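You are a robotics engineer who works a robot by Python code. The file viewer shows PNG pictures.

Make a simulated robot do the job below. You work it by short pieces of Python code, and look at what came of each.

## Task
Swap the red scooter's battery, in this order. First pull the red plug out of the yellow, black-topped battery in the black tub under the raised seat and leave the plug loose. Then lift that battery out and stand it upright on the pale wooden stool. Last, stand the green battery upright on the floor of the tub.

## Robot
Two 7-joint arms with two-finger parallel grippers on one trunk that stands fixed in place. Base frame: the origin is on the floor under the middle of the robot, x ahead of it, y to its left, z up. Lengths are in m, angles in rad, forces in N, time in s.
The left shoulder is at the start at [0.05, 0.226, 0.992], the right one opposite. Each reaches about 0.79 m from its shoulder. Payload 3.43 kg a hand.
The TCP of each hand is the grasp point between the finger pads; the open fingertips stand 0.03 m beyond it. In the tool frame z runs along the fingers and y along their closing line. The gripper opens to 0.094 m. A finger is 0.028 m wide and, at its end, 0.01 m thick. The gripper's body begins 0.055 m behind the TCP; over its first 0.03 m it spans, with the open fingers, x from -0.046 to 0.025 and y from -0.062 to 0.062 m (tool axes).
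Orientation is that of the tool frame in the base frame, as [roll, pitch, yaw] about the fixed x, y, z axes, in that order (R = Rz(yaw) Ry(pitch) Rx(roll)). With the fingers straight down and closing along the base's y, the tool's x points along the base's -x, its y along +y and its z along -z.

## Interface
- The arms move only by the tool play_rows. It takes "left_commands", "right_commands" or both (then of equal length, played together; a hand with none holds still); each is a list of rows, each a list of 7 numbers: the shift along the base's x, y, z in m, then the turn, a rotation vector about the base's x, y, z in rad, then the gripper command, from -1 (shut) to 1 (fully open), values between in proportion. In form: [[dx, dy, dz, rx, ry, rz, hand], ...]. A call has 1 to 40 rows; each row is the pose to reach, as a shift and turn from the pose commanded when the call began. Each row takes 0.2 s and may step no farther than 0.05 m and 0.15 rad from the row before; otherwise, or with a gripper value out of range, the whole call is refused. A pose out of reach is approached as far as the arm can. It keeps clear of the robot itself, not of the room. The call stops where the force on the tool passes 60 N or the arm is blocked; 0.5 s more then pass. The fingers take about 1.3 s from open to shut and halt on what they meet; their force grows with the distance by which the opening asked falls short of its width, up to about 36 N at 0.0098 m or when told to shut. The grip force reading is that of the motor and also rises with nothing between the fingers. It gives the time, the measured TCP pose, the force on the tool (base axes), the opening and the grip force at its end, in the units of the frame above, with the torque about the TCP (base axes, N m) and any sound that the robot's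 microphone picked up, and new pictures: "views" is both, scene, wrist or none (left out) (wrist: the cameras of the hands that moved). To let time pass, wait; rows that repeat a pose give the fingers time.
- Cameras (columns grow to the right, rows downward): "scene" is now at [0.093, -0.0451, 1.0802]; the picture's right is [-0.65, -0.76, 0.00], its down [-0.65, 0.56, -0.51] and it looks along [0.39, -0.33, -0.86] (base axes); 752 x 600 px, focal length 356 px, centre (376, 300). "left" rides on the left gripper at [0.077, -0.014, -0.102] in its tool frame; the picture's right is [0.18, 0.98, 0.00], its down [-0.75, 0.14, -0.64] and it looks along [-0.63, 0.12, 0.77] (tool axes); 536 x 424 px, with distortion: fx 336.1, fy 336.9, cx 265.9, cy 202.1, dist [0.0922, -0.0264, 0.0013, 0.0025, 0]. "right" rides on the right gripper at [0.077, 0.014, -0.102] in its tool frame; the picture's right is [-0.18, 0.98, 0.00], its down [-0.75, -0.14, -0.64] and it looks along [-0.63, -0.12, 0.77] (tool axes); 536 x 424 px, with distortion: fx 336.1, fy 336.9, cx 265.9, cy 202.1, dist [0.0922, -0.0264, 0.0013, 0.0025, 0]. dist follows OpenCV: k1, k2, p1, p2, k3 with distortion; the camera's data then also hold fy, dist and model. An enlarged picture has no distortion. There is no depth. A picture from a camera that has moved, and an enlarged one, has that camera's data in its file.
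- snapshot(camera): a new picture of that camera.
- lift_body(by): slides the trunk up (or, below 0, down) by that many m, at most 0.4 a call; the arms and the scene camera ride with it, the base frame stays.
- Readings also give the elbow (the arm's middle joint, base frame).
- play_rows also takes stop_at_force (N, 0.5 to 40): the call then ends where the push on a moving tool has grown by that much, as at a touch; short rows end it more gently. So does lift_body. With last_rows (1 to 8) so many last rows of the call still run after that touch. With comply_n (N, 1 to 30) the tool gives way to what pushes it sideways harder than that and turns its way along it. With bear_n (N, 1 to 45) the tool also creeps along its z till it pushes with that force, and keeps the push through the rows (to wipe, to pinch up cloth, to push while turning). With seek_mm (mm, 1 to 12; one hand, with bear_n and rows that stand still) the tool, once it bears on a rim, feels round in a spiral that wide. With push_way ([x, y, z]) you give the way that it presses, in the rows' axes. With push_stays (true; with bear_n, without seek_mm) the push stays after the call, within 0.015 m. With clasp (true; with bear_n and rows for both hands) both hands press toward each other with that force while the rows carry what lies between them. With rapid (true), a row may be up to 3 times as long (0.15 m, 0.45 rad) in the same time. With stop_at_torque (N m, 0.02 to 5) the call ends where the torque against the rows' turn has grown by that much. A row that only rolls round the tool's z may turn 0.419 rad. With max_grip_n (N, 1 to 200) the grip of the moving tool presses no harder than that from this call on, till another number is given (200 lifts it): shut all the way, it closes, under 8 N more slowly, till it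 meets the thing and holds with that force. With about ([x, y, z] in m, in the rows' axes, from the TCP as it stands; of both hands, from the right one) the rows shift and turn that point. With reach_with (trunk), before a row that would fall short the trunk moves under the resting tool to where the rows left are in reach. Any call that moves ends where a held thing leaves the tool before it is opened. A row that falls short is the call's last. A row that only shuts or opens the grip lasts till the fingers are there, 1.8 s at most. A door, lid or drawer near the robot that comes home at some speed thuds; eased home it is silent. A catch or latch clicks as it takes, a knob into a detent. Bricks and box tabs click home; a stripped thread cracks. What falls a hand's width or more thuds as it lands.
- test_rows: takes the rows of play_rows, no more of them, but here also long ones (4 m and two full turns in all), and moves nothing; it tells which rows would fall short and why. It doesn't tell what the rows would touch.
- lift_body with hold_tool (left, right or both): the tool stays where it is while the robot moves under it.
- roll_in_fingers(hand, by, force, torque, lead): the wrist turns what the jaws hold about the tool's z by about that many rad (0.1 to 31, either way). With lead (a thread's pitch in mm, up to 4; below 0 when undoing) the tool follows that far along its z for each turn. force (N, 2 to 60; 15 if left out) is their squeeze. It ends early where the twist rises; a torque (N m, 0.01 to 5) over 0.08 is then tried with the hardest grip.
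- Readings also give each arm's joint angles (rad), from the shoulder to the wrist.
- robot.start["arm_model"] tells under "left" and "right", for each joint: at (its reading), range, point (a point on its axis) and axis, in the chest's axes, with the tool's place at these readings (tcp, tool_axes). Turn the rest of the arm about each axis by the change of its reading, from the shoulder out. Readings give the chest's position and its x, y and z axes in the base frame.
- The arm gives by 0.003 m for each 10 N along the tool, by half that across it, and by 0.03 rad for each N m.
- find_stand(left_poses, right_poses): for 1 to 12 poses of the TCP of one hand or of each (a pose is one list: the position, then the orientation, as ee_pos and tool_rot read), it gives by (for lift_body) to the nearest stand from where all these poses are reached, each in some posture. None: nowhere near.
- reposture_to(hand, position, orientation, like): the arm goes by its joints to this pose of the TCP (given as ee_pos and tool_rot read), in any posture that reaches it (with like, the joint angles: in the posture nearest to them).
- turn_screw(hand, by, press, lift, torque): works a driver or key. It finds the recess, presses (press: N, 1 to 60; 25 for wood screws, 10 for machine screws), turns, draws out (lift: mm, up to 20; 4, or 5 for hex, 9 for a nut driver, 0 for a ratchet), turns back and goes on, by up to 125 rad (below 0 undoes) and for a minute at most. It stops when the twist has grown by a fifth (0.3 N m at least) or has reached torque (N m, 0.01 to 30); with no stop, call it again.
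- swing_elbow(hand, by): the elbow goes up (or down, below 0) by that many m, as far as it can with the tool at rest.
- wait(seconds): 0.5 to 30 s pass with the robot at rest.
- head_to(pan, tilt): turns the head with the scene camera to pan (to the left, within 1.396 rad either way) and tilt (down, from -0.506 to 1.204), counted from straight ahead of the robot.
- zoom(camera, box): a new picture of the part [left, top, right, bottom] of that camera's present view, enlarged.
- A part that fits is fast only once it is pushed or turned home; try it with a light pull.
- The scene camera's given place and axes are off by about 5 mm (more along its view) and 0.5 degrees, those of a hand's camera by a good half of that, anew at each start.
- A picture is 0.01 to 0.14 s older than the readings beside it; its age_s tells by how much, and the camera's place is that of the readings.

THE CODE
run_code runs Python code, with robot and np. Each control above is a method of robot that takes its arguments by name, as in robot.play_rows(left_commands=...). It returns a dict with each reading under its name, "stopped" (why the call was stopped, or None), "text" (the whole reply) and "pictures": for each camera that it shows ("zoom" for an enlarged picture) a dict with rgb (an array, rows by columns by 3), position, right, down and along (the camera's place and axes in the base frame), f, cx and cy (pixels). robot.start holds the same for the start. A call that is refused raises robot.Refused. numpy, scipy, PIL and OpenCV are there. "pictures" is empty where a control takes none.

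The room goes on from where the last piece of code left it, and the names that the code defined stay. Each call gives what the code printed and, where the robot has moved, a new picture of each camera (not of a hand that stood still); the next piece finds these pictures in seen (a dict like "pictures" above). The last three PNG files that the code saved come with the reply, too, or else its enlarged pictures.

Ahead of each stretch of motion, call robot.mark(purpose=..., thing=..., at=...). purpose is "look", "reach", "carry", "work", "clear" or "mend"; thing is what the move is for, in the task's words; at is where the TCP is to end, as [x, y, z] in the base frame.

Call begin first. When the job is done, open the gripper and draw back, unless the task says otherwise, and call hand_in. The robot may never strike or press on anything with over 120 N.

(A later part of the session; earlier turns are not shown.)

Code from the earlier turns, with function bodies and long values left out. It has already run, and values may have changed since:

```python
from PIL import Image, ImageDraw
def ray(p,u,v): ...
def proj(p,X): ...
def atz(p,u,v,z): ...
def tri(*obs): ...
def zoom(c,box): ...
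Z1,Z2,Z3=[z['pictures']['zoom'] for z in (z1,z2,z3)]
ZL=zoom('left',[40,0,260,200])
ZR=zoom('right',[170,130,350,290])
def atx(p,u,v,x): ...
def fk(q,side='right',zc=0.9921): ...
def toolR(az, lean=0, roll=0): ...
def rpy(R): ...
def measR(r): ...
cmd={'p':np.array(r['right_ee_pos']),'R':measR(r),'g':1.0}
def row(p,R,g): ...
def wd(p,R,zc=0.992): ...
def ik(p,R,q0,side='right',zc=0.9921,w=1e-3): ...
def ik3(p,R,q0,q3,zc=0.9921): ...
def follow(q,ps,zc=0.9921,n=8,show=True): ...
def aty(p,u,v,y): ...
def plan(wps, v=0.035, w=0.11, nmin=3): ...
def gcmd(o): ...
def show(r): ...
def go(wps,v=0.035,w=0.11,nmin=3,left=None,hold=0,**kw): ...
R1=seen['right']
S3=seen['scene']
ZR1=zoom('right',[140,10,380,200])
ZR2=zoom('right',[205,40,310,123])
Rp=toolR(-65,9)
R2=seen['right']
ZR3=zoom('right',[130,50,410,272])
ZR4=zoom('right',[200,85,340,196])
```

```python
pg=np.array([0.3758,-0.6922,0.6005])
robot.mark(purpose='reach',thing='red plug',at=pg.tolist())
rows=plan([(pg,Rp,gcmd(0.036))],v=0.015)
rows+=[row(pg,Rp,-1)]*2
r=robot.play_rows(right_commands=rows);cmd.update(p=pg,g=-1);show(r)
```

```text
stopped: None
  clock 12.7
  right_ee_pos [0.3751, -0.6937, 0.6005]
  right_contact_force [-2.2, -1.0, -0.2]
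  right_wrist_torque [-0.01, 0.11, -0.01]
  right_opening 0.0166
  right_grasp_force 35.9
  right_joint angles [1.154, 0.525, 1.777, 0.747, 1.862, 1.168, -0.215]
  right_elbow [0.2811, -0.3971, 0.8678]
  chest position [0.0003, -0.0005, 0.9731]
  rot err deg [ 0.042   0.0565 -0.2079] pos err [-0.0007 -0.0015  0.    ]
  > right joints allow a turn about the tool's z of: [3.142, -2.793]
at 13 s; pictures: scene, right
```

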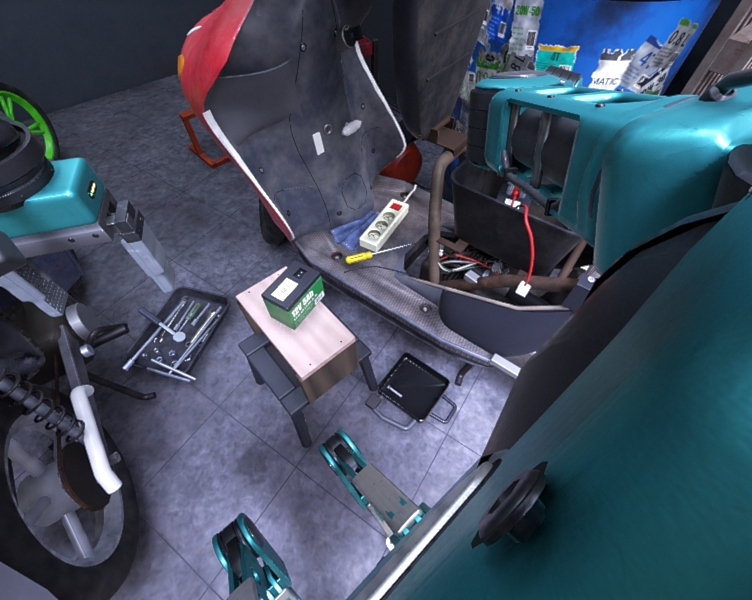

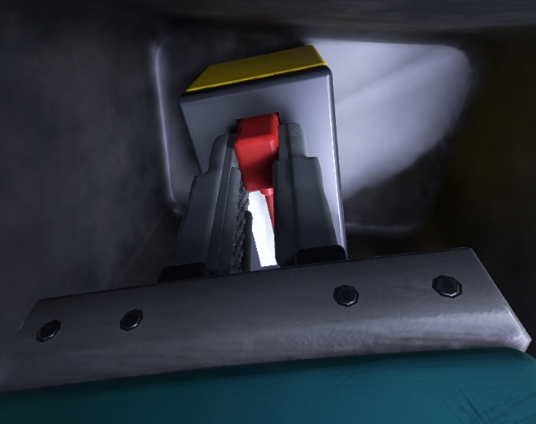

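```python
R3=seen['right']
p=pg+[0,0,0.028]
robot.mark(purpose='work',thing='red plug',at=p.tolist())
r=go([(p,Rp,-1)],v=0.005)
ZR5=zoom('right',[130,20,410,242])
Z8=zoom('scene',[440,160,600,310])
```

```text
8 rows
stopped: stopped in row 8 (right hand): the held thing left the tool; the commanded pose is now the measured one
  clock 15.0
  right_ee_pos [0.3767, -0.6916, 0.6276]
  right_contact_force [0.5, 0.4, -0.4]
  right_wrist_torque [-0.01, 0.0, -0.01]
  right_opening 0.0
  right_grasp_force 27.8
  right_joint angles [1.216, 0.497, 1.744, 0.831, 1.847, 1.216, -0.257]
  right_elbow [0.2892, -0.3862, 0.8785]
  chest position [0.0004, -0.0004, 0.9731]
  rot err deg [0. 0. 0.] pos err [0. 0. 0.]
  > right joints allow a turn about the tool's z of: [3.142, -2.793]
  > heard: pop
  > stopped in row 8 (right hand): the held thing left the tool; the commanded pose is now the measured one
at 15 s; pictures: scene, right, 093_zoom.png, 094_zoom.png
```

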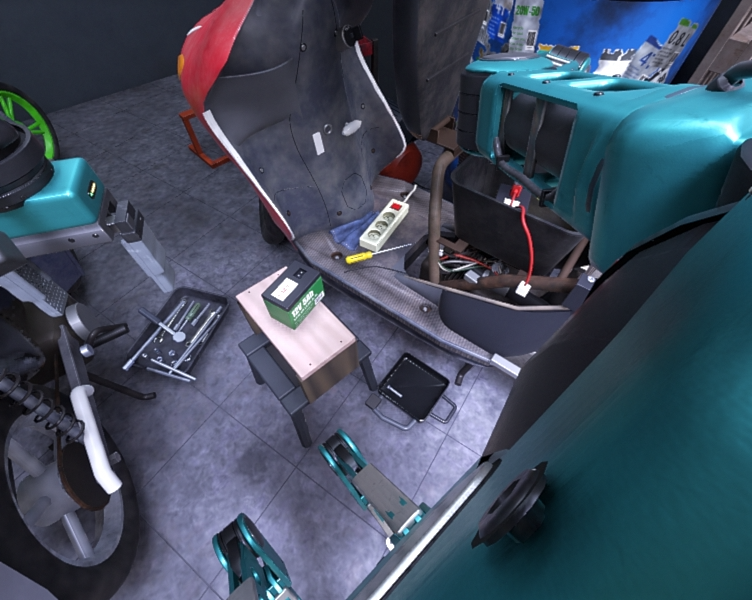

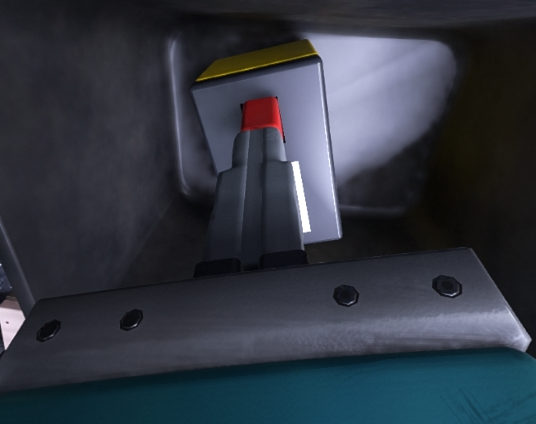

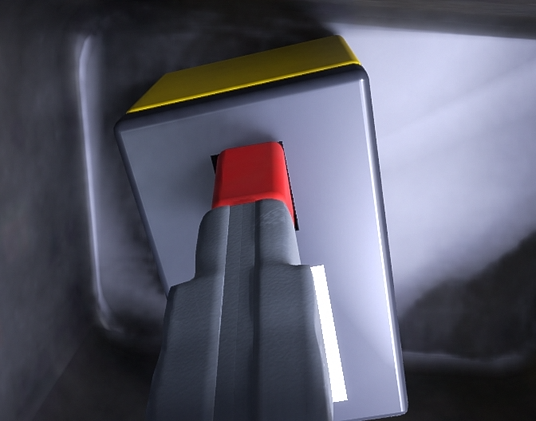

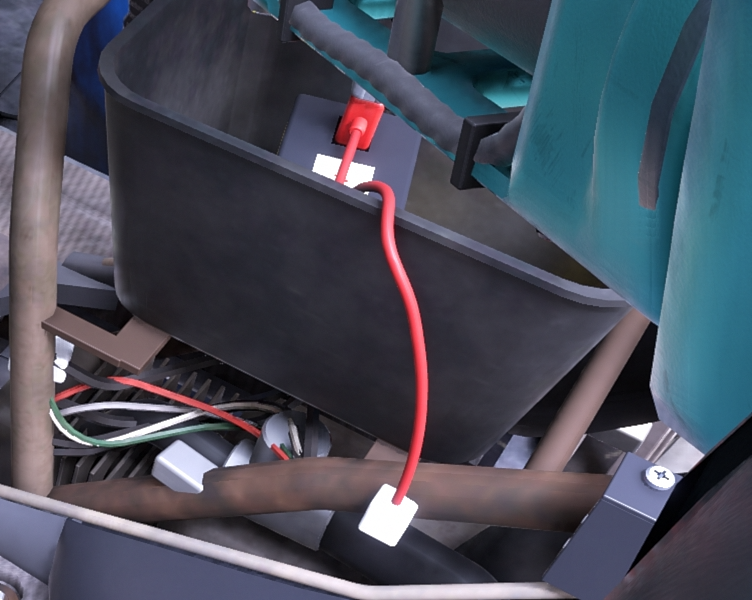

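```python
robot.mark(purpose='mend',thing='red plug',at=[0.378,-0.692,0.598])
r=go([(cmd['p'],Rp,gcmd(0.04))],nmin=1)
R4=robot.snapshot(camera='right')['pictures']['right']
ZR6=zoom('right',[130,50,410,272])
ZR7=zoom('right',[200,85,340,196])
c=proj(S3,[0.378,-0.695,0.575])
Z9=zoom('scene',[int(c[0]-35),int(c[1]-28),int(c[0]+35),int(c[1]+28)])
```

```text
3 rows
stopped: None
  clock 16.1
  right_ee_pos [0.3767, -0.6916, 0.6275]
  right_contact_force [0.0, -0.8, 0.0]
  right_wrist_torque [0.0, 0.0, 0.01]
  right_opening 0.0397
  right_grasp_force 0.0
  right_joint angles [1.216, 0.497, 1.744, 0.831, 1.847, 1.216, -0.257]
  right_elbow [0.2892, -0.3862, 0.8785]
  chest position [0.0004, -0.0004, 0.9731]
  rot err deg [ 0.17   -0.0826  0.0497] pos err [ 0.      0.     -0.0001]
  > right joints allow a turn about the tool's z of: [3.142, -2.793]
at 16 s; pictures: scene, right, 098_zoom.png, 099_zoom.png, 100_zoom.png
```

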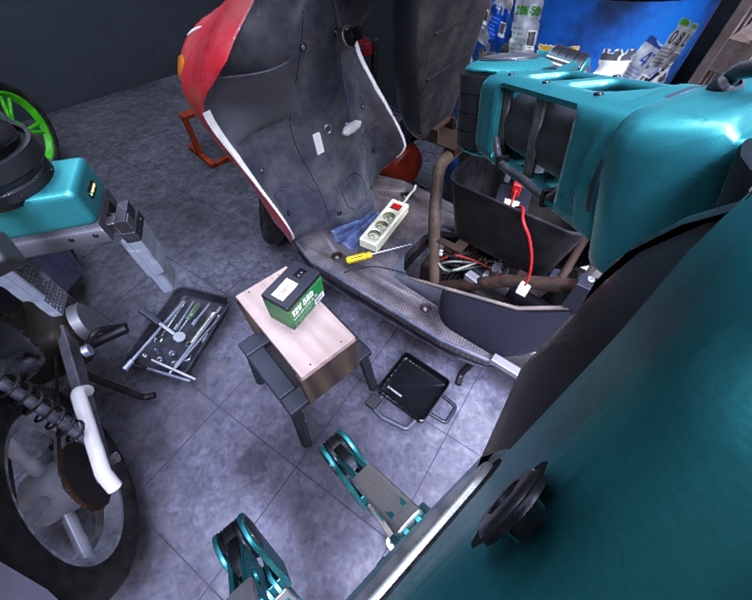

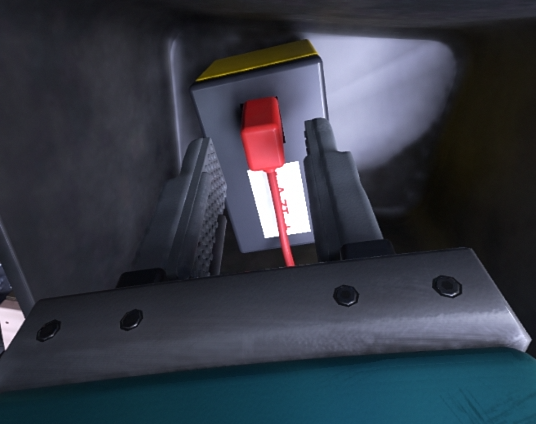

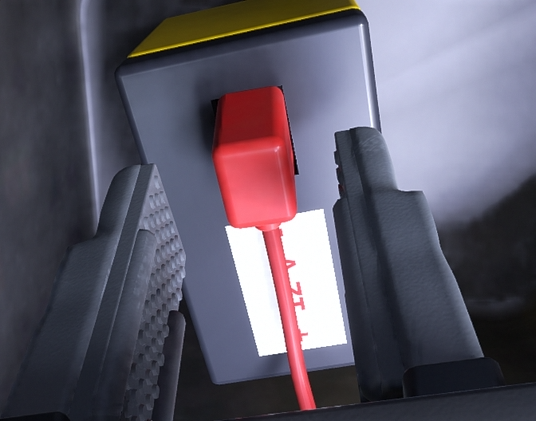

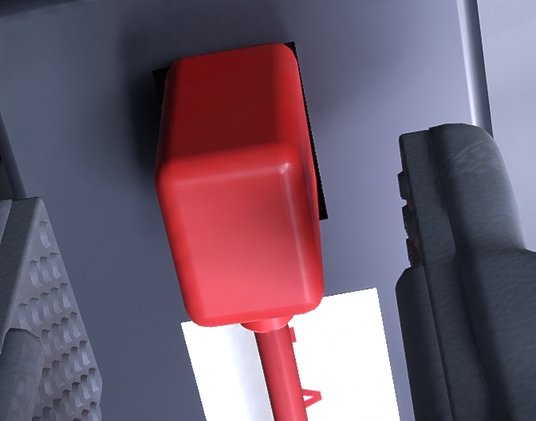

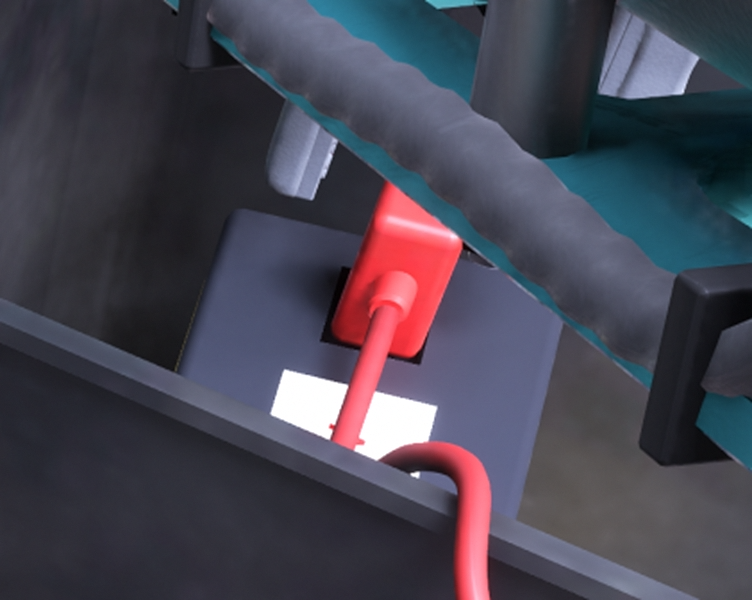

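```python
top=atz(ZR7,240,240,0.596);print('top',top)
P=np.array([atz(ZR7,u,v,0.566) for u,v in [(152,70),(295,41),(328,218)]]);sock=(P[0]+P[2])/2;print('socket',sock)
P=np.array([atz(ZR6,u,v,0.566) for u,v in [(224,226),(324,209),(347,343),(259,356)]]);az=np.degrees(np.arctan2(*(P[0]+P[1]-P[2]-P[3])[[1,0]]));print(P.mean(0),az)
Rp=toolR(az,9)
mid=(top+sock)/2
pg=np.array([mid[0]-0.0015,mid[1]+0.0028,0.599]);print(pg)
robot.mark(purpose='mend',thing='red plug',at=pg.tolist())
rows=plan([(pg,Rp,gcmd(0.036))],v=0.012)
rows+=[row(pg,Rp,-1)]*2
r=robot.play_rows(right_commands=rows);cmd.update(p=pg,R=Rp,g=-1);show(r)
```

```text
top [ 0.3781 -0.6932  0.596 ]
socket [ 0.3793 -0.6946  0.566 ]
[ 0.3573 -0.6502  0.566 ] -63.610224249812035
[ 0.3772 -0.6911  0.599 ]
stopped: None
  clock 18.4
  right_ee_pos [0.3777, -0.6926, 0.5991]
  right_contact_force [-1.1, -0.1, 0.7]
  right_wrist_torque [-0.04, 0.01, 0.02]
  right_opening 0.0166
  right_grasp_force 36.1
  right_joint angles [1.155, 0.524, 1.78, 0.744, 1.862, 1.168, -0.237]
  right_elbow [0.2771, -0.3967, 0.8679]
  chest position [0.0004, -0.0004, 0.9731]
  rot err deg [ 0.1731  0.048  -0.212 ] pos err [ 0.0005 -0.0015  0.0001]
  > right joints allow a turn about the tool's z of: [3.142, -2.793]
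at 18 s; pictures: scene, right
```

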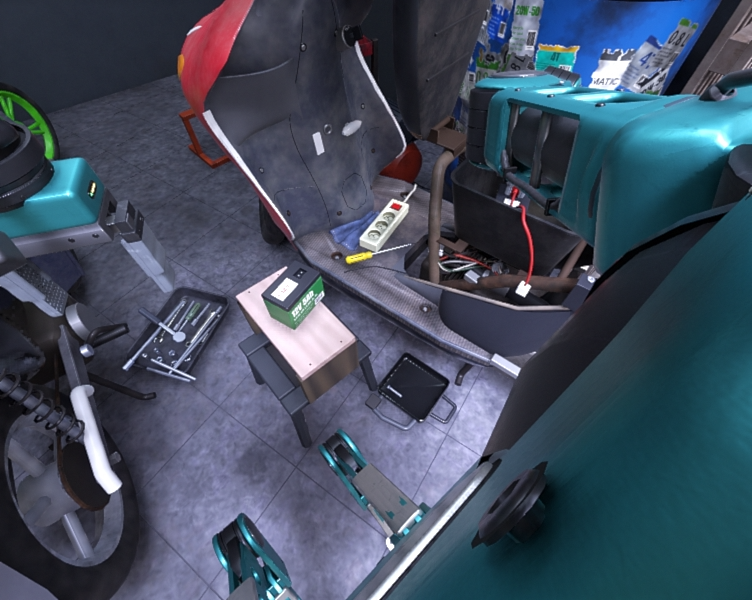

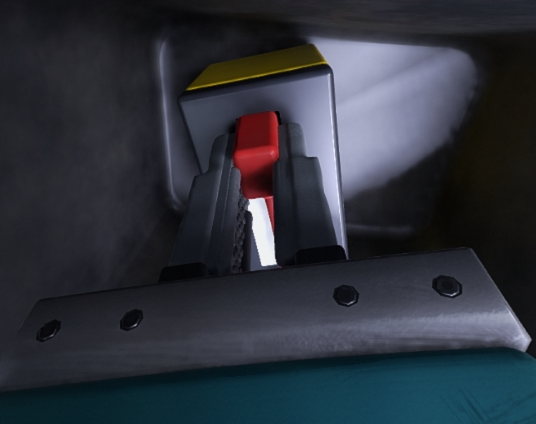

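```python
p=pg+[0,0,0.012]
robot.mark(purpose='work',thing='red plug',at=p.tolist())
r=go([(p,Rp,-1)],v=0.005)
ZR5=zoom('right',[160,30,380,204])
```

```text
5 rows
stopped: None
  clock 19.8
  right_ee_pos [0.3767, -0.6921, 0.6125]
  right_contact_force [-0.7, 0.5, 0.0]
  right_wrist_torque [0.01, 0.01, 0.02]
  right_opening 0.0166
  right_grasp_force 36.1
  right_joint angles [1.183, 0.513, 1.765, 0.784, 1.855, 1.189, -0.257]
  right_elbow [0.2849, -0.3891, 0.8755]
  chest position [0.0004, -0.0004, 0.9731]
  rot err deg [ 0.1731  0.048  -0.212 ] pos err [-0.0005 -0.001   0.0015]
  > right joints allow a turn about the tool's z of: [3.142, -2.793]
at 20 s; pictures: scene, right, 105_zoom.png
```

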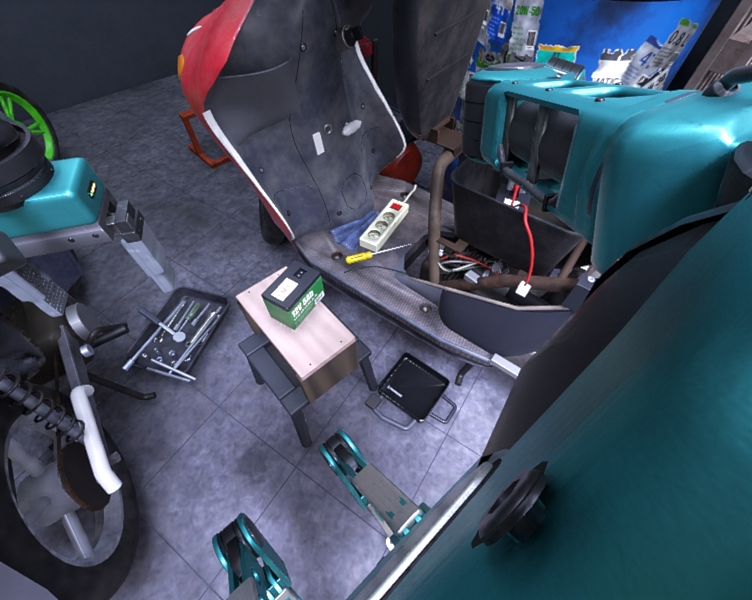

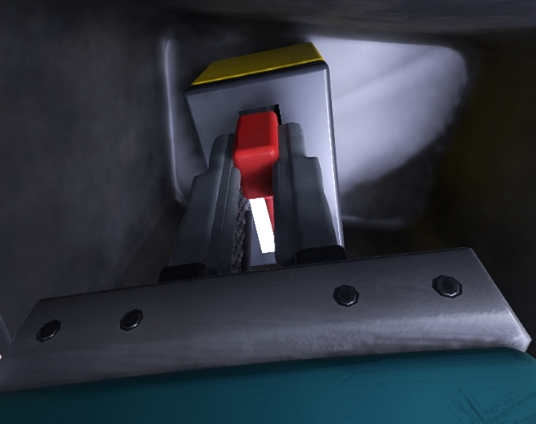

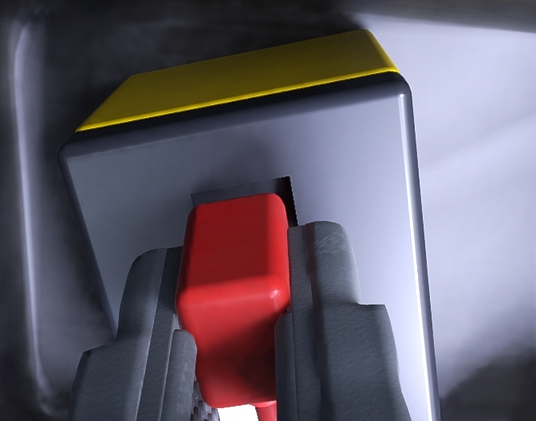

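```python
R5=seen['right']
print('floor',[atz(R5,u,v,0.483)[:2] for u,v in [(168,35),(465,55),(410,225),(180,215),(350,222),(170,150),(400,45)]])
for z in (0.625,0.63,0.635):
    print(z,'Z1 inner',np.array([atz(Z1,u,v,z)[:2] for u,v in [(140,180),(185,120),(235,65),(280,52),(420,100),(560,156),(575,285),(545,338),(500,354),(350,287),(170,207)]]).round(3).tolist())
    print('   R0 inner',np.array([atz(ZR,u,v,z)[:2] for u,v in [(0,352),(130,312),(250,291),(300,308),(333,355)]]).round(3).tolist())
    print('   R1 inner',np.array([atz(R1,u,v,z)[:2] for u,v in [(18,10),(55,140),(86,250),(102,273),(508,256),(533,210)]]).round(3).tolist())
im=Image.fromarray(R5['rgb']).point(lambda x:int(255*(x/255)**0.5)).resize((1072,848));im.save('a.png')
im=Image.fromarray(R1['rgb']).point(lambda x:int(255*(x/255)**0.5)).resize((1072,848));im.save('b.png')
```

```text
floor [array([ 0.4511, -0.7102]), array([ 0.2661, -0.7492]), array([ 0.2342, -0.6215]), array([ 0.4249, -0.5743]), array([ 0.2827, -0.6098]), array([ 0.4407, -0.632 ]), array([ 0.3075, -0.7444])]
0.625 Z1 inner [[0.457, -0.58], [0.481, -0.652], [0.501, -0.73], [0.49, -0.768], [0.388, -0.797], [0.289, -0.816], [0.213, -0.709], [0.2, -0.654], [0.21, -0.622], [0.303, -0.602], [0.425, -0.574]]
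   R0 inner [[0.226, -0.724], [0.213, -0.667], [0.21, -0.62], [0.223, -0.604], [0.252, -0.596]]
   R1 inner [[0.488, -0.705], [0.477, -0.645], [0.462, -0.57], [0.452, -0.552], [0.198, -0.64], [0.205, -0.674]]
0.63 Z1 inner [[0.453, -0.574], [0.477, -0.645], [0.497, -0.722], [0.486, -0.76], [0.385, -0.788], [0.287, -0.807], [0.212, -0.702], [0.199, -0.647], [0.209, -0.616], [0.3, -0.595], [0.422, -0.568]]
   R0 inner [[0.221, -0.72], [0.208, -0.665], [0.205, -0.619], [0.217, -0.603], [0.246, -0.595]]
   R1 inner [[0.485, -0.706], [0.474, -0.648], [0.46, -0.575], [0.45, -0.557], [0.203, -0.643], [0.21, -0.676]]
0.635 Z1 inner [[0.449, -0.568], [0.473, -0.639], [0.492, -0.715], [0.482, -0.752], [0.382, -0.78], [0.285, -0.799], [0.211, -0.694], [0.198, -0.641], [0.207, -0.609], [0.298, -0.589], [0.418, -0.562]]
   R0 inner [[0.215, -0.717], [0.203, -0.662], [0.2, -0.618], [0.212, -0.602], [0.24, -0.594]]
   R1 inner [[0.482, -0.707], [0.471, -0.651], [0.457, -0.58], [0.447, -0.562], [0.208, -0.646], [0.215, -0.677]]
at 20 s; pictures: a.png, b.png
```

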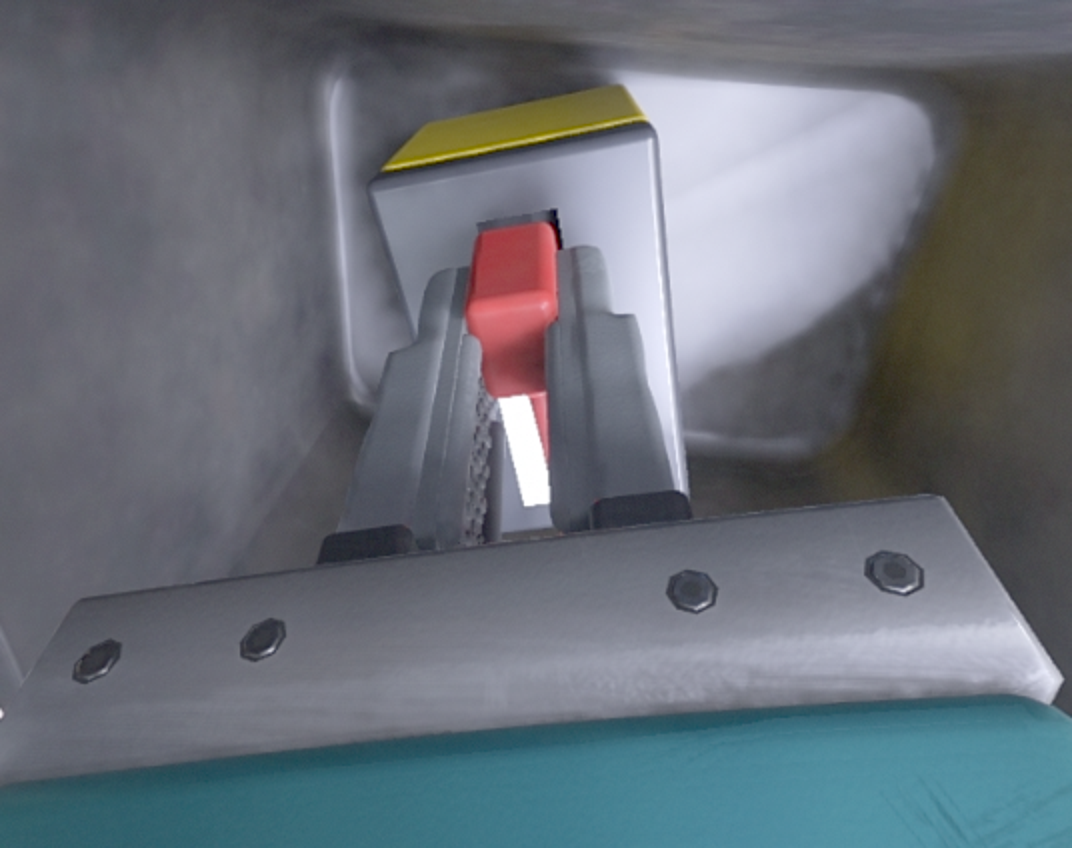

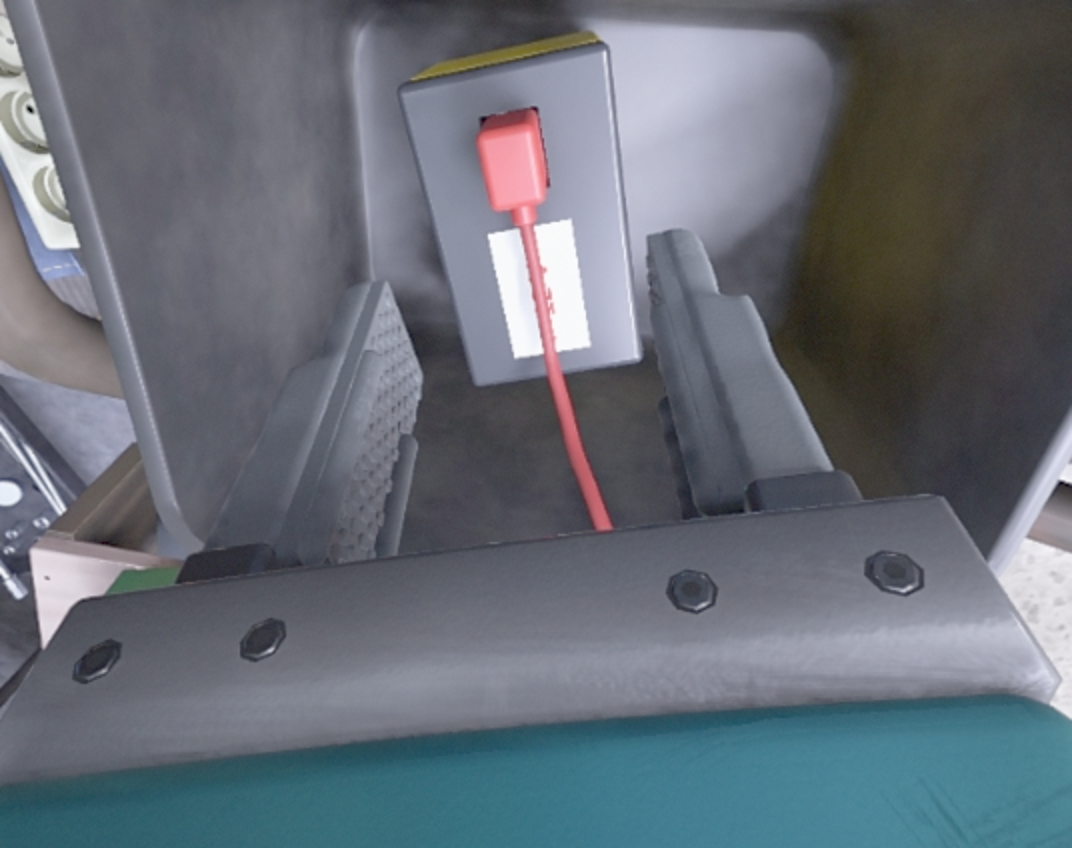

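```python
ta=np.array([0.976,0.216,0]);tb=np.array([-0.216,0.976,0])
def tub(a,b,z): return a*ta+b*tb+[0,0,z]
Rd=toolR(-76,5,-8)
wps=[(tub(0.185,-0.753,0.620),toolR(-68,8,-3),-1),(tub(0.136,-0.747,0.600),toolR(-75,6,-7),-1),(tub(0.127,-0.745,0.532),Rd,-1)]
print(Rd[:,2],wps[-1][0])
t=robot.test_rows(right_commands=plan(wps,v=0.018));print(t['text'])
robot.mark(purpose='carry',thing='red plug',at=wps[-1][0].tolist())
if 'every row' in t['text']: r=go(wps,v=0.018)
```

```text
[-0.1134 -0.1181 -0.9865] [ 0.2849 -0.6997  0.532 ]
every row is in reach
11 rows
stopped: None
  clock 22.4
  right_ee_pos [0.2844, -0.7008, 0.5336]
  right_contact_force [0.4, 0.9, 1.9]
  right_wrist_torque [0.1, -0.01, -0.03]
  right_opening 0.0166
  right_grasp_force 35.3
  right_joint angles [0.949, 0.59, 1.876, 0.668, 1.806, 1.127, -0.03]
  right_elbow [0.2409, -0.4129, 0.8249]
  chest position [0.0003, -0.0003, 0.9731]
  rot err deg [-0.2195  0.0273  0.0085] pos err [-0.0005 -0.0011  0.0016]
  > right joints allow a turn about the tool's z of: [2.967, -2.967]
at 22 s; pictures: scene, right
```

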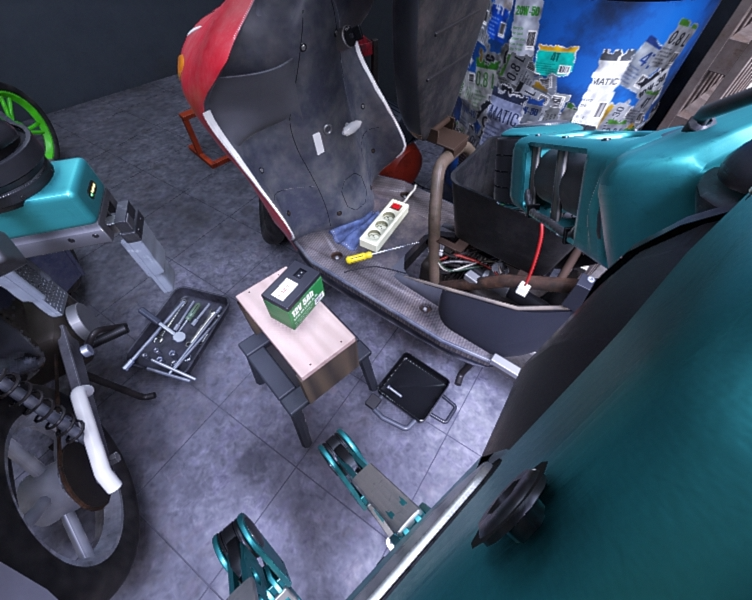

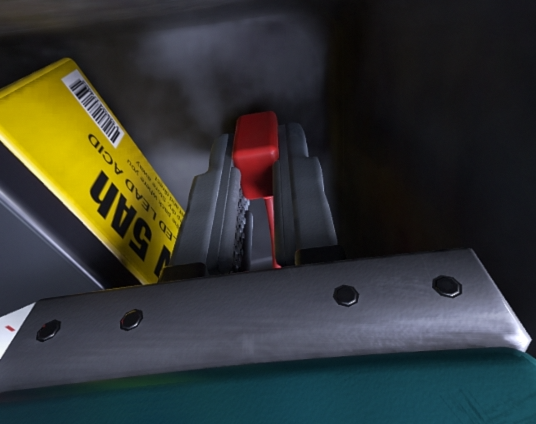

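```python
R6=seen['right']
print('battery bottom corner',tri((R5,313,42),(R6,71,57)))
robot.mark(purpose='clear',thing='red plug',at=cmd['p'].tolist())
r=robot.play_rows(right_commands=[row(cmd['p'],cmd['R'],gcmd(0.038))]);cmd['g']=gcmd(0.038)
u=np.array([np.cos(np.radians(az)),np.sin(np.radians(az)),0])
bc=sock-0.029*u;print(bc)
Rb=toolR(az,4)
p=np.array([bc[0],bc[1],0.625])
robot.mark(purpose='reach',thing='yellow battery',at=[bc[0],bc[1],0.548])
r=go([(tub(0.135,-0.745,0.600),toolR(-74,5,-7),gcmd(0.038)),(tub(0.170,-0.74,0.628),toolR(-68,4,-3),gcmd(0.07)),(p,Rb,1)],v=0.025)
im=Image.fromarray(robot.snapshot(camera='right')['pictures']['right']['rgb']).point(lambda x:int(255*(x/255)**0.55)).resize((1072,848));im.save('a.png')
```

```text
battery bottom corner (array([ 0.3605, -0.7321,  0.4798]), [0.0003, 0.0003])
[ 0.3664 -0.6686  0.566 ]
9 rows
stopped: None
  clock 25.4
  right_ee_pos [0.366, -0.6686, 0.6258]
  right_contact_force [0.0, -0.7, -0.8]
  right_wrist_torque [0.03, 0.0, 0.0]
  right_opening 0.0938
  right_grasp_force 0.0
  right_joint angles [1.239, 0.457, 1.77, 0.908, 1.799, 1.288, -0.309]
  right_elbow [0.2982, -0.3808, 0.8814]
  chest position [0.0004, -0.0004, 0.9731]
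  rot err deg [ 0.0789  0.2042 -0.2274] pos err [-0.0004  0.      0.0008]
  > right joints allow a turn about the tool's z of: [3.316, -2.793]
at 25 s; pictures: scene, right, a.png
```

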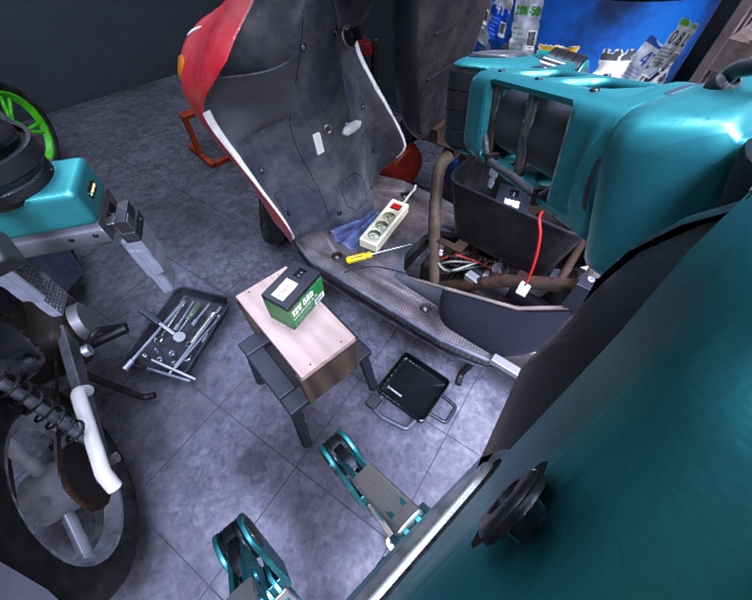

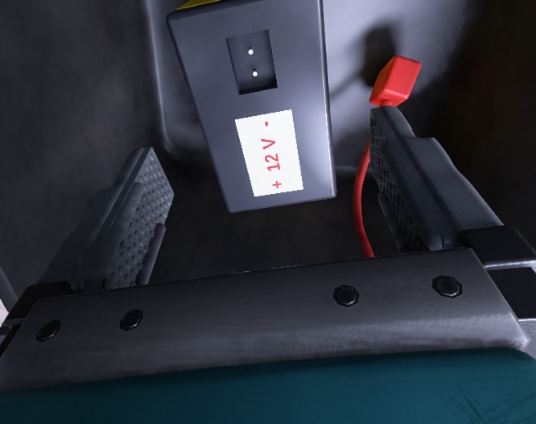

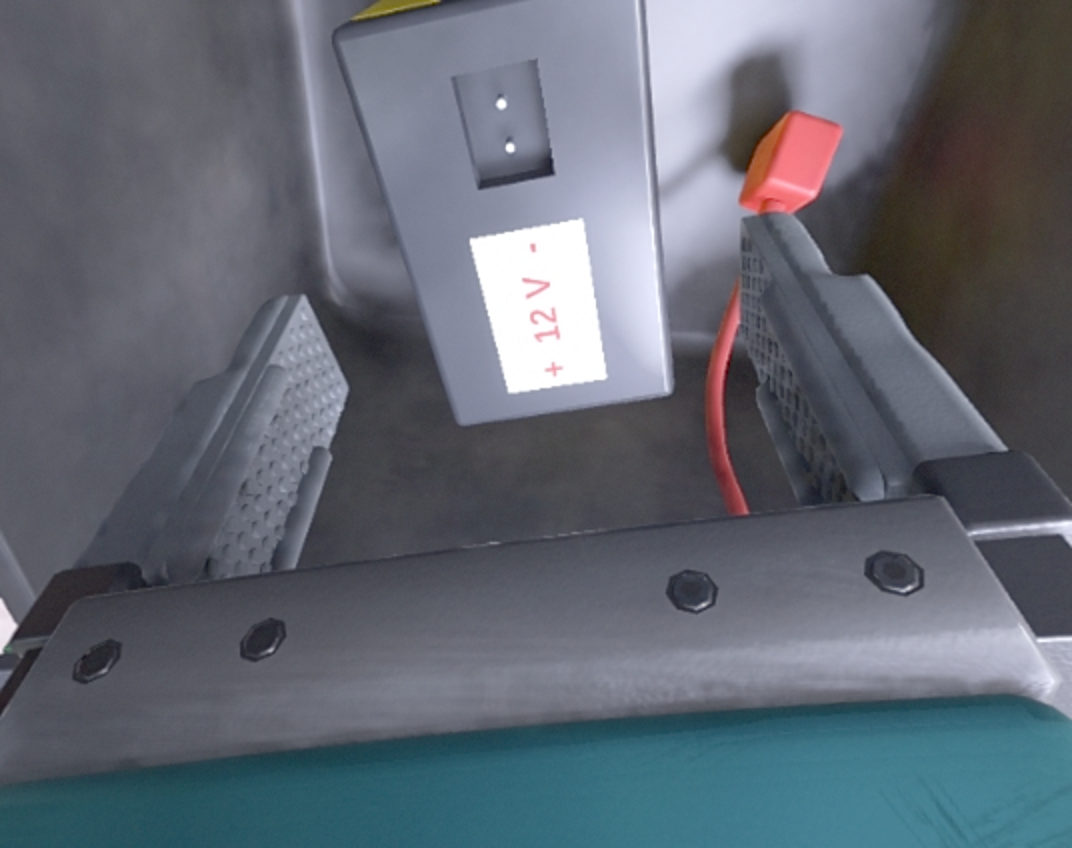

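```python
R7=seen['right']
P=np.array([atz(R7,u/2,v/2,0.566) for u,v in [(332,32),(674,396),(459,427)]]);print(P,(P[0]+P[1])/2,np.linalg.norm(P[0]-P[2]),np.linalg.norm(P[1]-P[2]),np.degrees(np.arctan2(*(P[0]-P[2])[[1,0]])))
print('plug',atz(R7,398,80,0.51))
bc=(P[0]+P[1])/2
pb=np.array([bc[0],bc[1],0.542])
print(wd(pb,Rb,0.973))
rows=plan([(pb,Rb,1)],v=0.022)+[row(pb,Rb,-1)]*2
t=robot.test_rows(right_commands=rows);print(t['text'])
robot.mark(purpose='reach',thing='yellow battery',at=pb.tolist())
if 'every row' in t['text']:
    r=robot.play_rows(right_commands=rows);cmd.update(p=pb,R=Rb,g=-1);show(r)
```

```text
[[ 0.4203 -0.7029  0.566 ]
 [ 0.3123 -0.6347  0.566 ]
 [ 0.3721 -0.6051  0.566 ]] [ 0.3663 -0.6688  0.566 ] 0.10901179320488706 0.06670247309445711 -63.7958371702922
plug [ 0.2877 -0.6952  0.51  ]
0.5833957414366333
every row is in reach
stopped: None
  clock 28.1
  right_ee_pos [0.366, -0.6692, 0.5415]
  right_contact_force [-0.9, -0.9, -0.4]
  right_wrist_torque [0.03, -0.3, 0.03]
  right_opening 0.0745
  right_grasp_force 36.1
  right_joint angles [1.037, 0.56, 1.873, 0.585, 1.84, 1.138, -0.154]
  right_elbow [0.2602, -0.4043, 0.8425]
  chest position [0.0004, -0.0004, 0.9731]
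  rot err deg [ 0.0533  0.2556 -0.1168] pos err [-0.0003 -0.0004 -0.0005]
  > right joints allow a turn about the tool's z of: [3.142, -2.793]
at 28 s; pictures: scene, right
```

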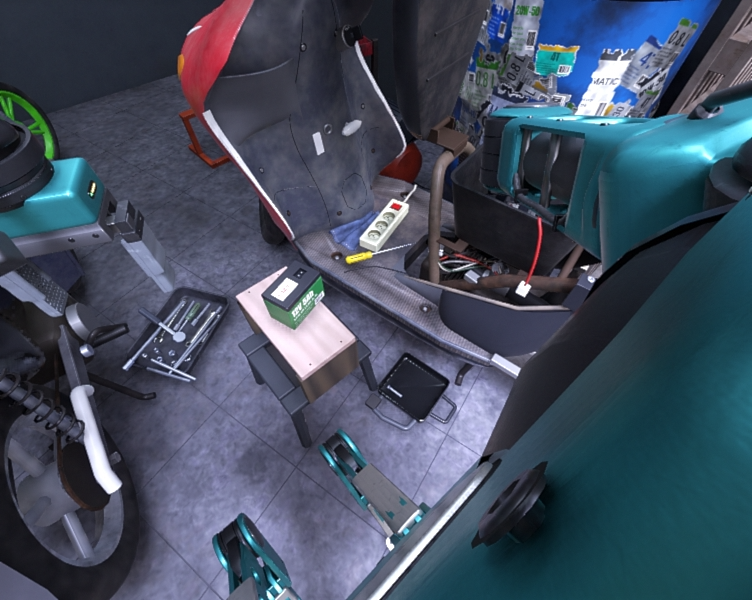

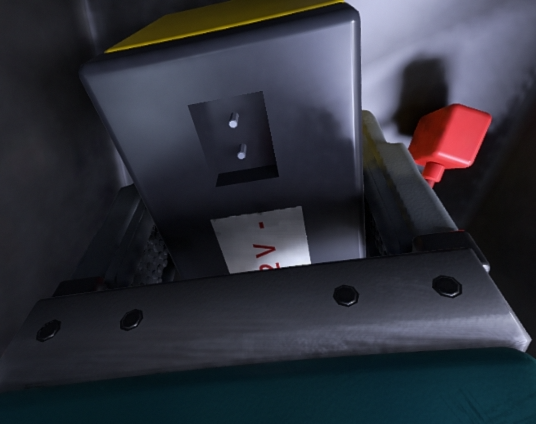

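```python
R8=seen['right']
print(tri((R7,226,38),(R8,188,105)),tri((R7,268.5,29.5),(R8,262,91)),tri((R7,277.5,87.5),(R8,279,177)),tri((R7,235,119.5),(R8,211,219)),tri((R7,291.5,109.5),(R8,302,206)))
P=np.array([atz(R8,u,v,0.566) for u,v in [(78,68),(358,1),(175,278),(366,255)]]);print(P,np.linalg.norm(P[0]-P[1]))
Tm=np.array(r['right_ee_pos']);Rm=measR(r)
print((P-Tm)@Rm)
def gam(p,name,g=0.55):
    Image.fromarray(p['rgb']).point(lambda x:int(255*(x/255)**g)).resize((804,636)).save(name)
gam(zoom('right',[30,150,230,310]),'a.png');gam(zoom('right',[310,90,530,280]),'b.png')
gam(zoom('left',[20,90,240,270]),'c.png',0.8)
```

```text
(array([ 0.3947, -0.7021,  0.5656]), [0.0007, 0.0007]) (array([ 0.3773, -0.7091,  0.5599]), [0.0008, 0.0008]) (array([ 0.3658, -0.6861,  0.5612]), [0.0007, 0.0007]) (array([ 0.3828, -0.6646,  0.562 ]), [0.0007, 0.0007]) (array([ 0.3553, -0.677 ,  0.5602]), [0.0006, 0.0006])
[[ 0.4206 -0.7039  0.566 ]
 [ 0.3643 -0.7336  0.566 ]
 [ 0.391  -0.6375  0.566 ]
 [ 0.3303 -0.6672  0.566 ]] 0.06376427003049155
[[ 0.0568 -0.0336 -0.0209]
 [ 0.0585  0.0302 -0.0205]
 [-0.0157 -0.0364 -0.0257]
 [-0.0159  0.0312 -0.0255]]
at 28 s; pictures: a.png, b.png, c.png
```

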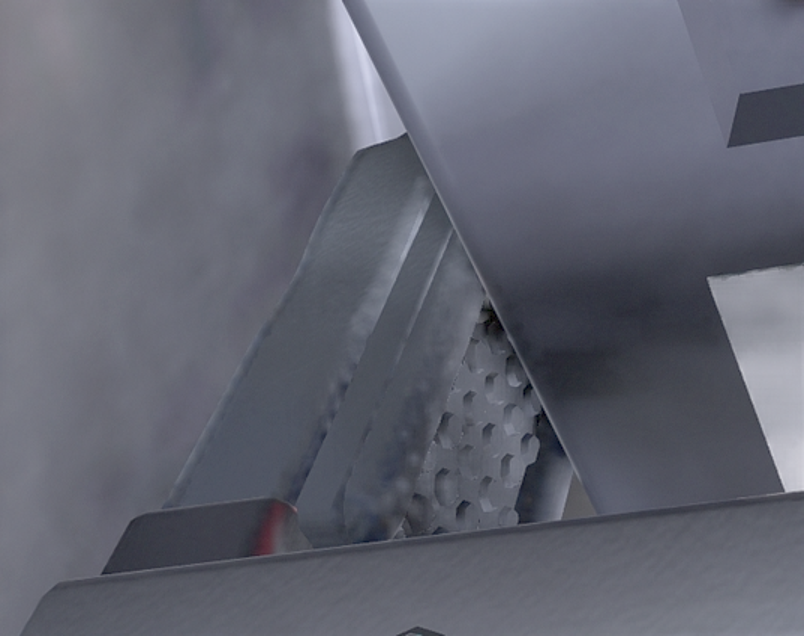

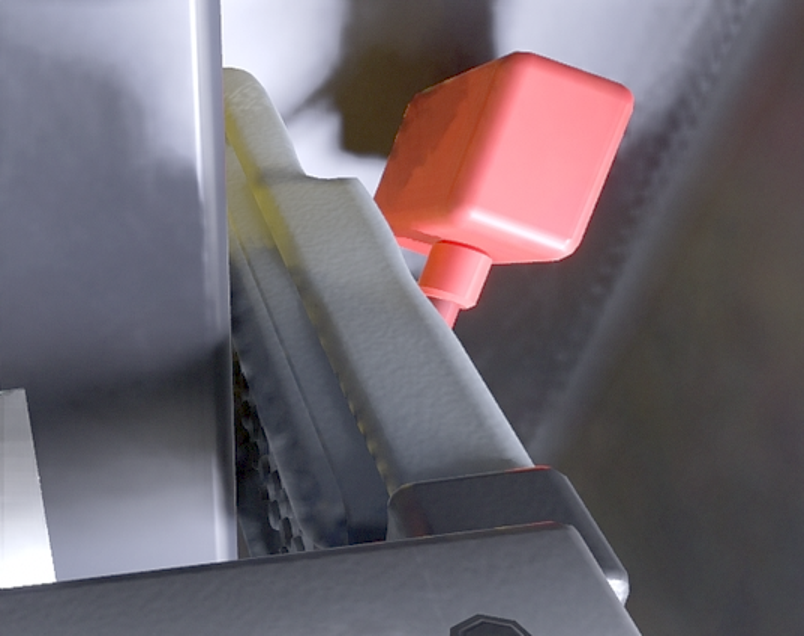

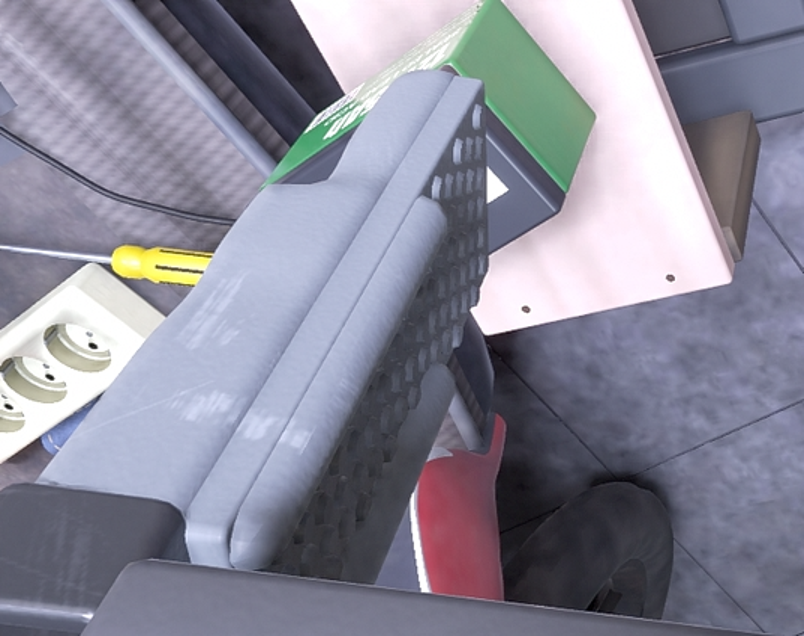

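```python
robot.mark(purpose='carry',thing='yellow battery',at=[0.462,-0.207,0.44])
r=go([(pb+[0,-0.001,0.022],Rb,-1)],v=0.008,hold=2)
```

```text
7 rows
stopped: None
  clock 30.4
  right_ee_pos [0.3663, -0.6723, 0.565]
  right_contact_force [0.1, 1.0, -14.7]
  right_wrist_torque [0.05, 0.02, 0.0]
  right_opening 0.0745
  right_grasp_force 35.5
  right_joint angles [1.103, 0.527, 1.852, 0.7, 1.831, 1.18, -0.218]
  right_elbow [0.2732, -0.3953, 0.8536]
  chest position [0.0018, -0.0014, 0.9733]
  rot err deg [ 0.1294  0.1019 -0.105 ] pos err [-0.     -0.0025  0.001 ]
  > right joints allow a turn about the tool's z of: [3.142, -2.793]
at 30 s; pictures: scene, right
```

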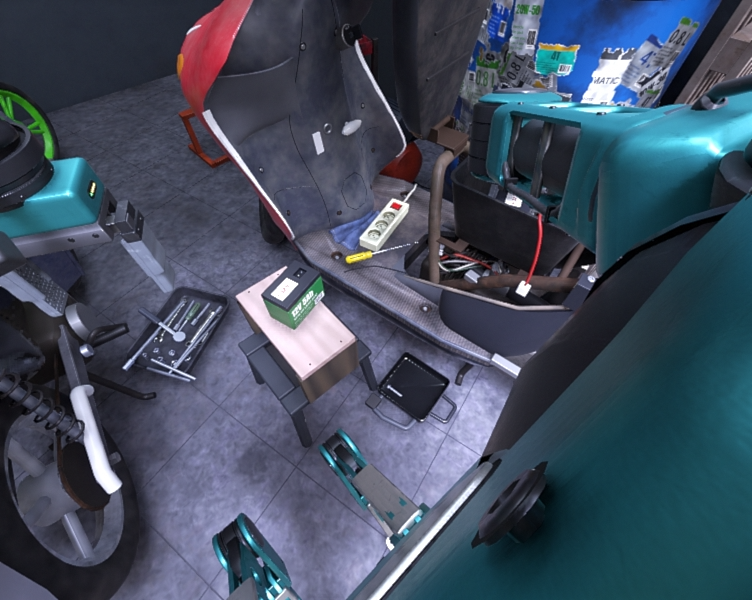

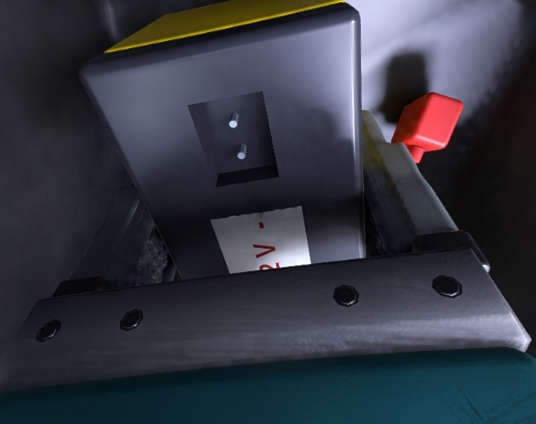

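```python
ZL1=zoom('left',[30,0,270,190])
Z10=zoom('scene',[215,255,385,391])
```

```text
at 30 s; pictures: 122_zoom.png, 123_zoom.png
```

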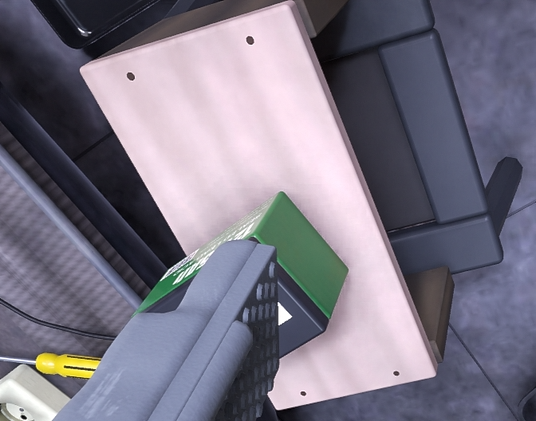

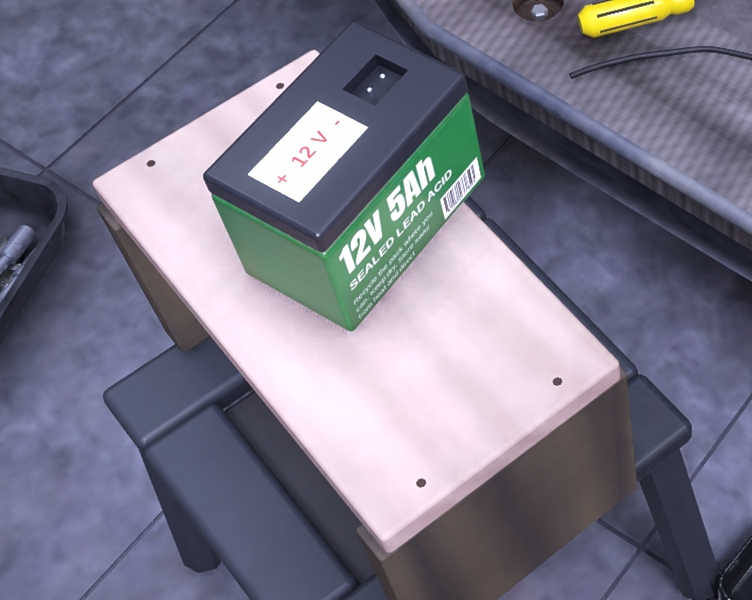

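```python
print('screw1',tri((ZL,328,14),(ZL1,250,40)),tri((Z10,421,483),(ZL1,250,40)))
print('screw2',tri((ZL,321,360),(ZL1,396,373)),tri((Z10,151,163),(ZL1,396,373)))
print('screw3',tri((Z10,557,381),(ZL1,131,76)))
print('screw4',tri((Z10,280,86),(ZL1,303,393)))
print("D'",tri((ZL,291,158),(ZL1,282,191)),tri((Z10,352,332),(ZL1,282,191)))
print("A'",tri((ZL,322,253),(ZL1,348,268)),tri((Z10,246,273),(ZL1,348,268)))
for z in (0.375,0.385):
    print(z,[atz(ZL1,u,v,z)[:2] for u,v in [(80,68),(291,2),(434,377),(277,410),(282,191),(348,268),(166,270)]])
    print(z,[atz(Z10,u,v,z)[:2] for u,v in [(620,367),(387,541),(93,182),(314,50),(352,332),(246,273),(485,177)]])
Rs=toolR(-86,4)
wps=[([0.362,-0.678,0.68],toolR(-66,4),-1),([0.365,-0.655,0.728],toolR(-68,4),-1),([0.385,-0.52,0.728],toolR(-73,4),-1),([0.425,-0.37,0.61],toolR(-82,4),-1),([0.452,-0.235,0.485],Rs,-1)]
rows=plan(wps,v=0.03);print(len(rows))
print(robot.test_rows(right_commands=rows+[row([0.456,-0.215,0.46],Rs,-1),row([0.456,-0.206,0.452],Rs,-1),row([0.456,-0.206,0.435],Rs,-1)])['text'])
```

```text
screw1 (array([ 0.4318, -0.1575,  0.3985]), [0.0008, 0.0008]) (array([ 0.4336, -0.1624,  0.3793]), [0.0028, 0.0028])
screw2 (array([ 0.6717, -0.1565,  0.4004]), [0.0006, 0.0006]) (array([ 0.6751, -0.158 ,  0.3937]), [0.0015, 0.0015])
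screw3 (array([ 0.4343, -0.2445,  0.3786]), [0.0019, 0.0019])
screw4 (array([ 0.6777, -0.2393,  0.3902]), [0.0009, 0.0009])
D' (array([ 0.5181, -0.1785,  0.3997]), [0.0009, 0.0009]) (array([ 0.5218, -0.1828,  0.3851]), [0.0024, 0.0024])
A' (array([ 0.5787, -0.1569,  0.4035]), [0.0005, 0.0005]) (array([ 0.5831, -0.1601,  0.3908]), [0.002, 0.002])
0.375 [array([ 0.4239, -0.2763]), array([ 0.423 , -0.1335]), array([ 0.6994, -0.1374]), array([ 0.6989, -0.2769]), array([ 0.5264, -0.1892]), array([ 0.5914, -0.1677]), array([ 0.5599, -0.2983])]
0.375 [array([ 0.42  , -0.2726]), array([ 0.4201, -0.1316]), array([ 0.699 , -0.1296]), array([ 0.6999, -0.2723]), array([ 0.5261, -0.1827]), array([ 0.5928, -0.161 ]), array([ 0.5605, -0.2923])]
0.385 [array([ 0.4228, -0.2705]), array([ 0.422 , -0.1305]), array([ 0.693 , -0.1343]), array([ 0.6925, -0.2711]), array([ 0.5234, -0.1851]), array([ 0.5871, -0.164 ]), array([ 0.5563, -0.2921])]
0.385 [array([ 0.4154, -0.2694]), array([ 0.4154, -0.1304]), array([ 0.6902, -0.1284]), array([ 0.6912, -0.2691]), array([ 0.5199, -0.1808]), array([ 0.5856, -0.1594]), array([ 0.5538, -0.2888])]
25
every row is in reach
at 30 s; pictures: scene
```

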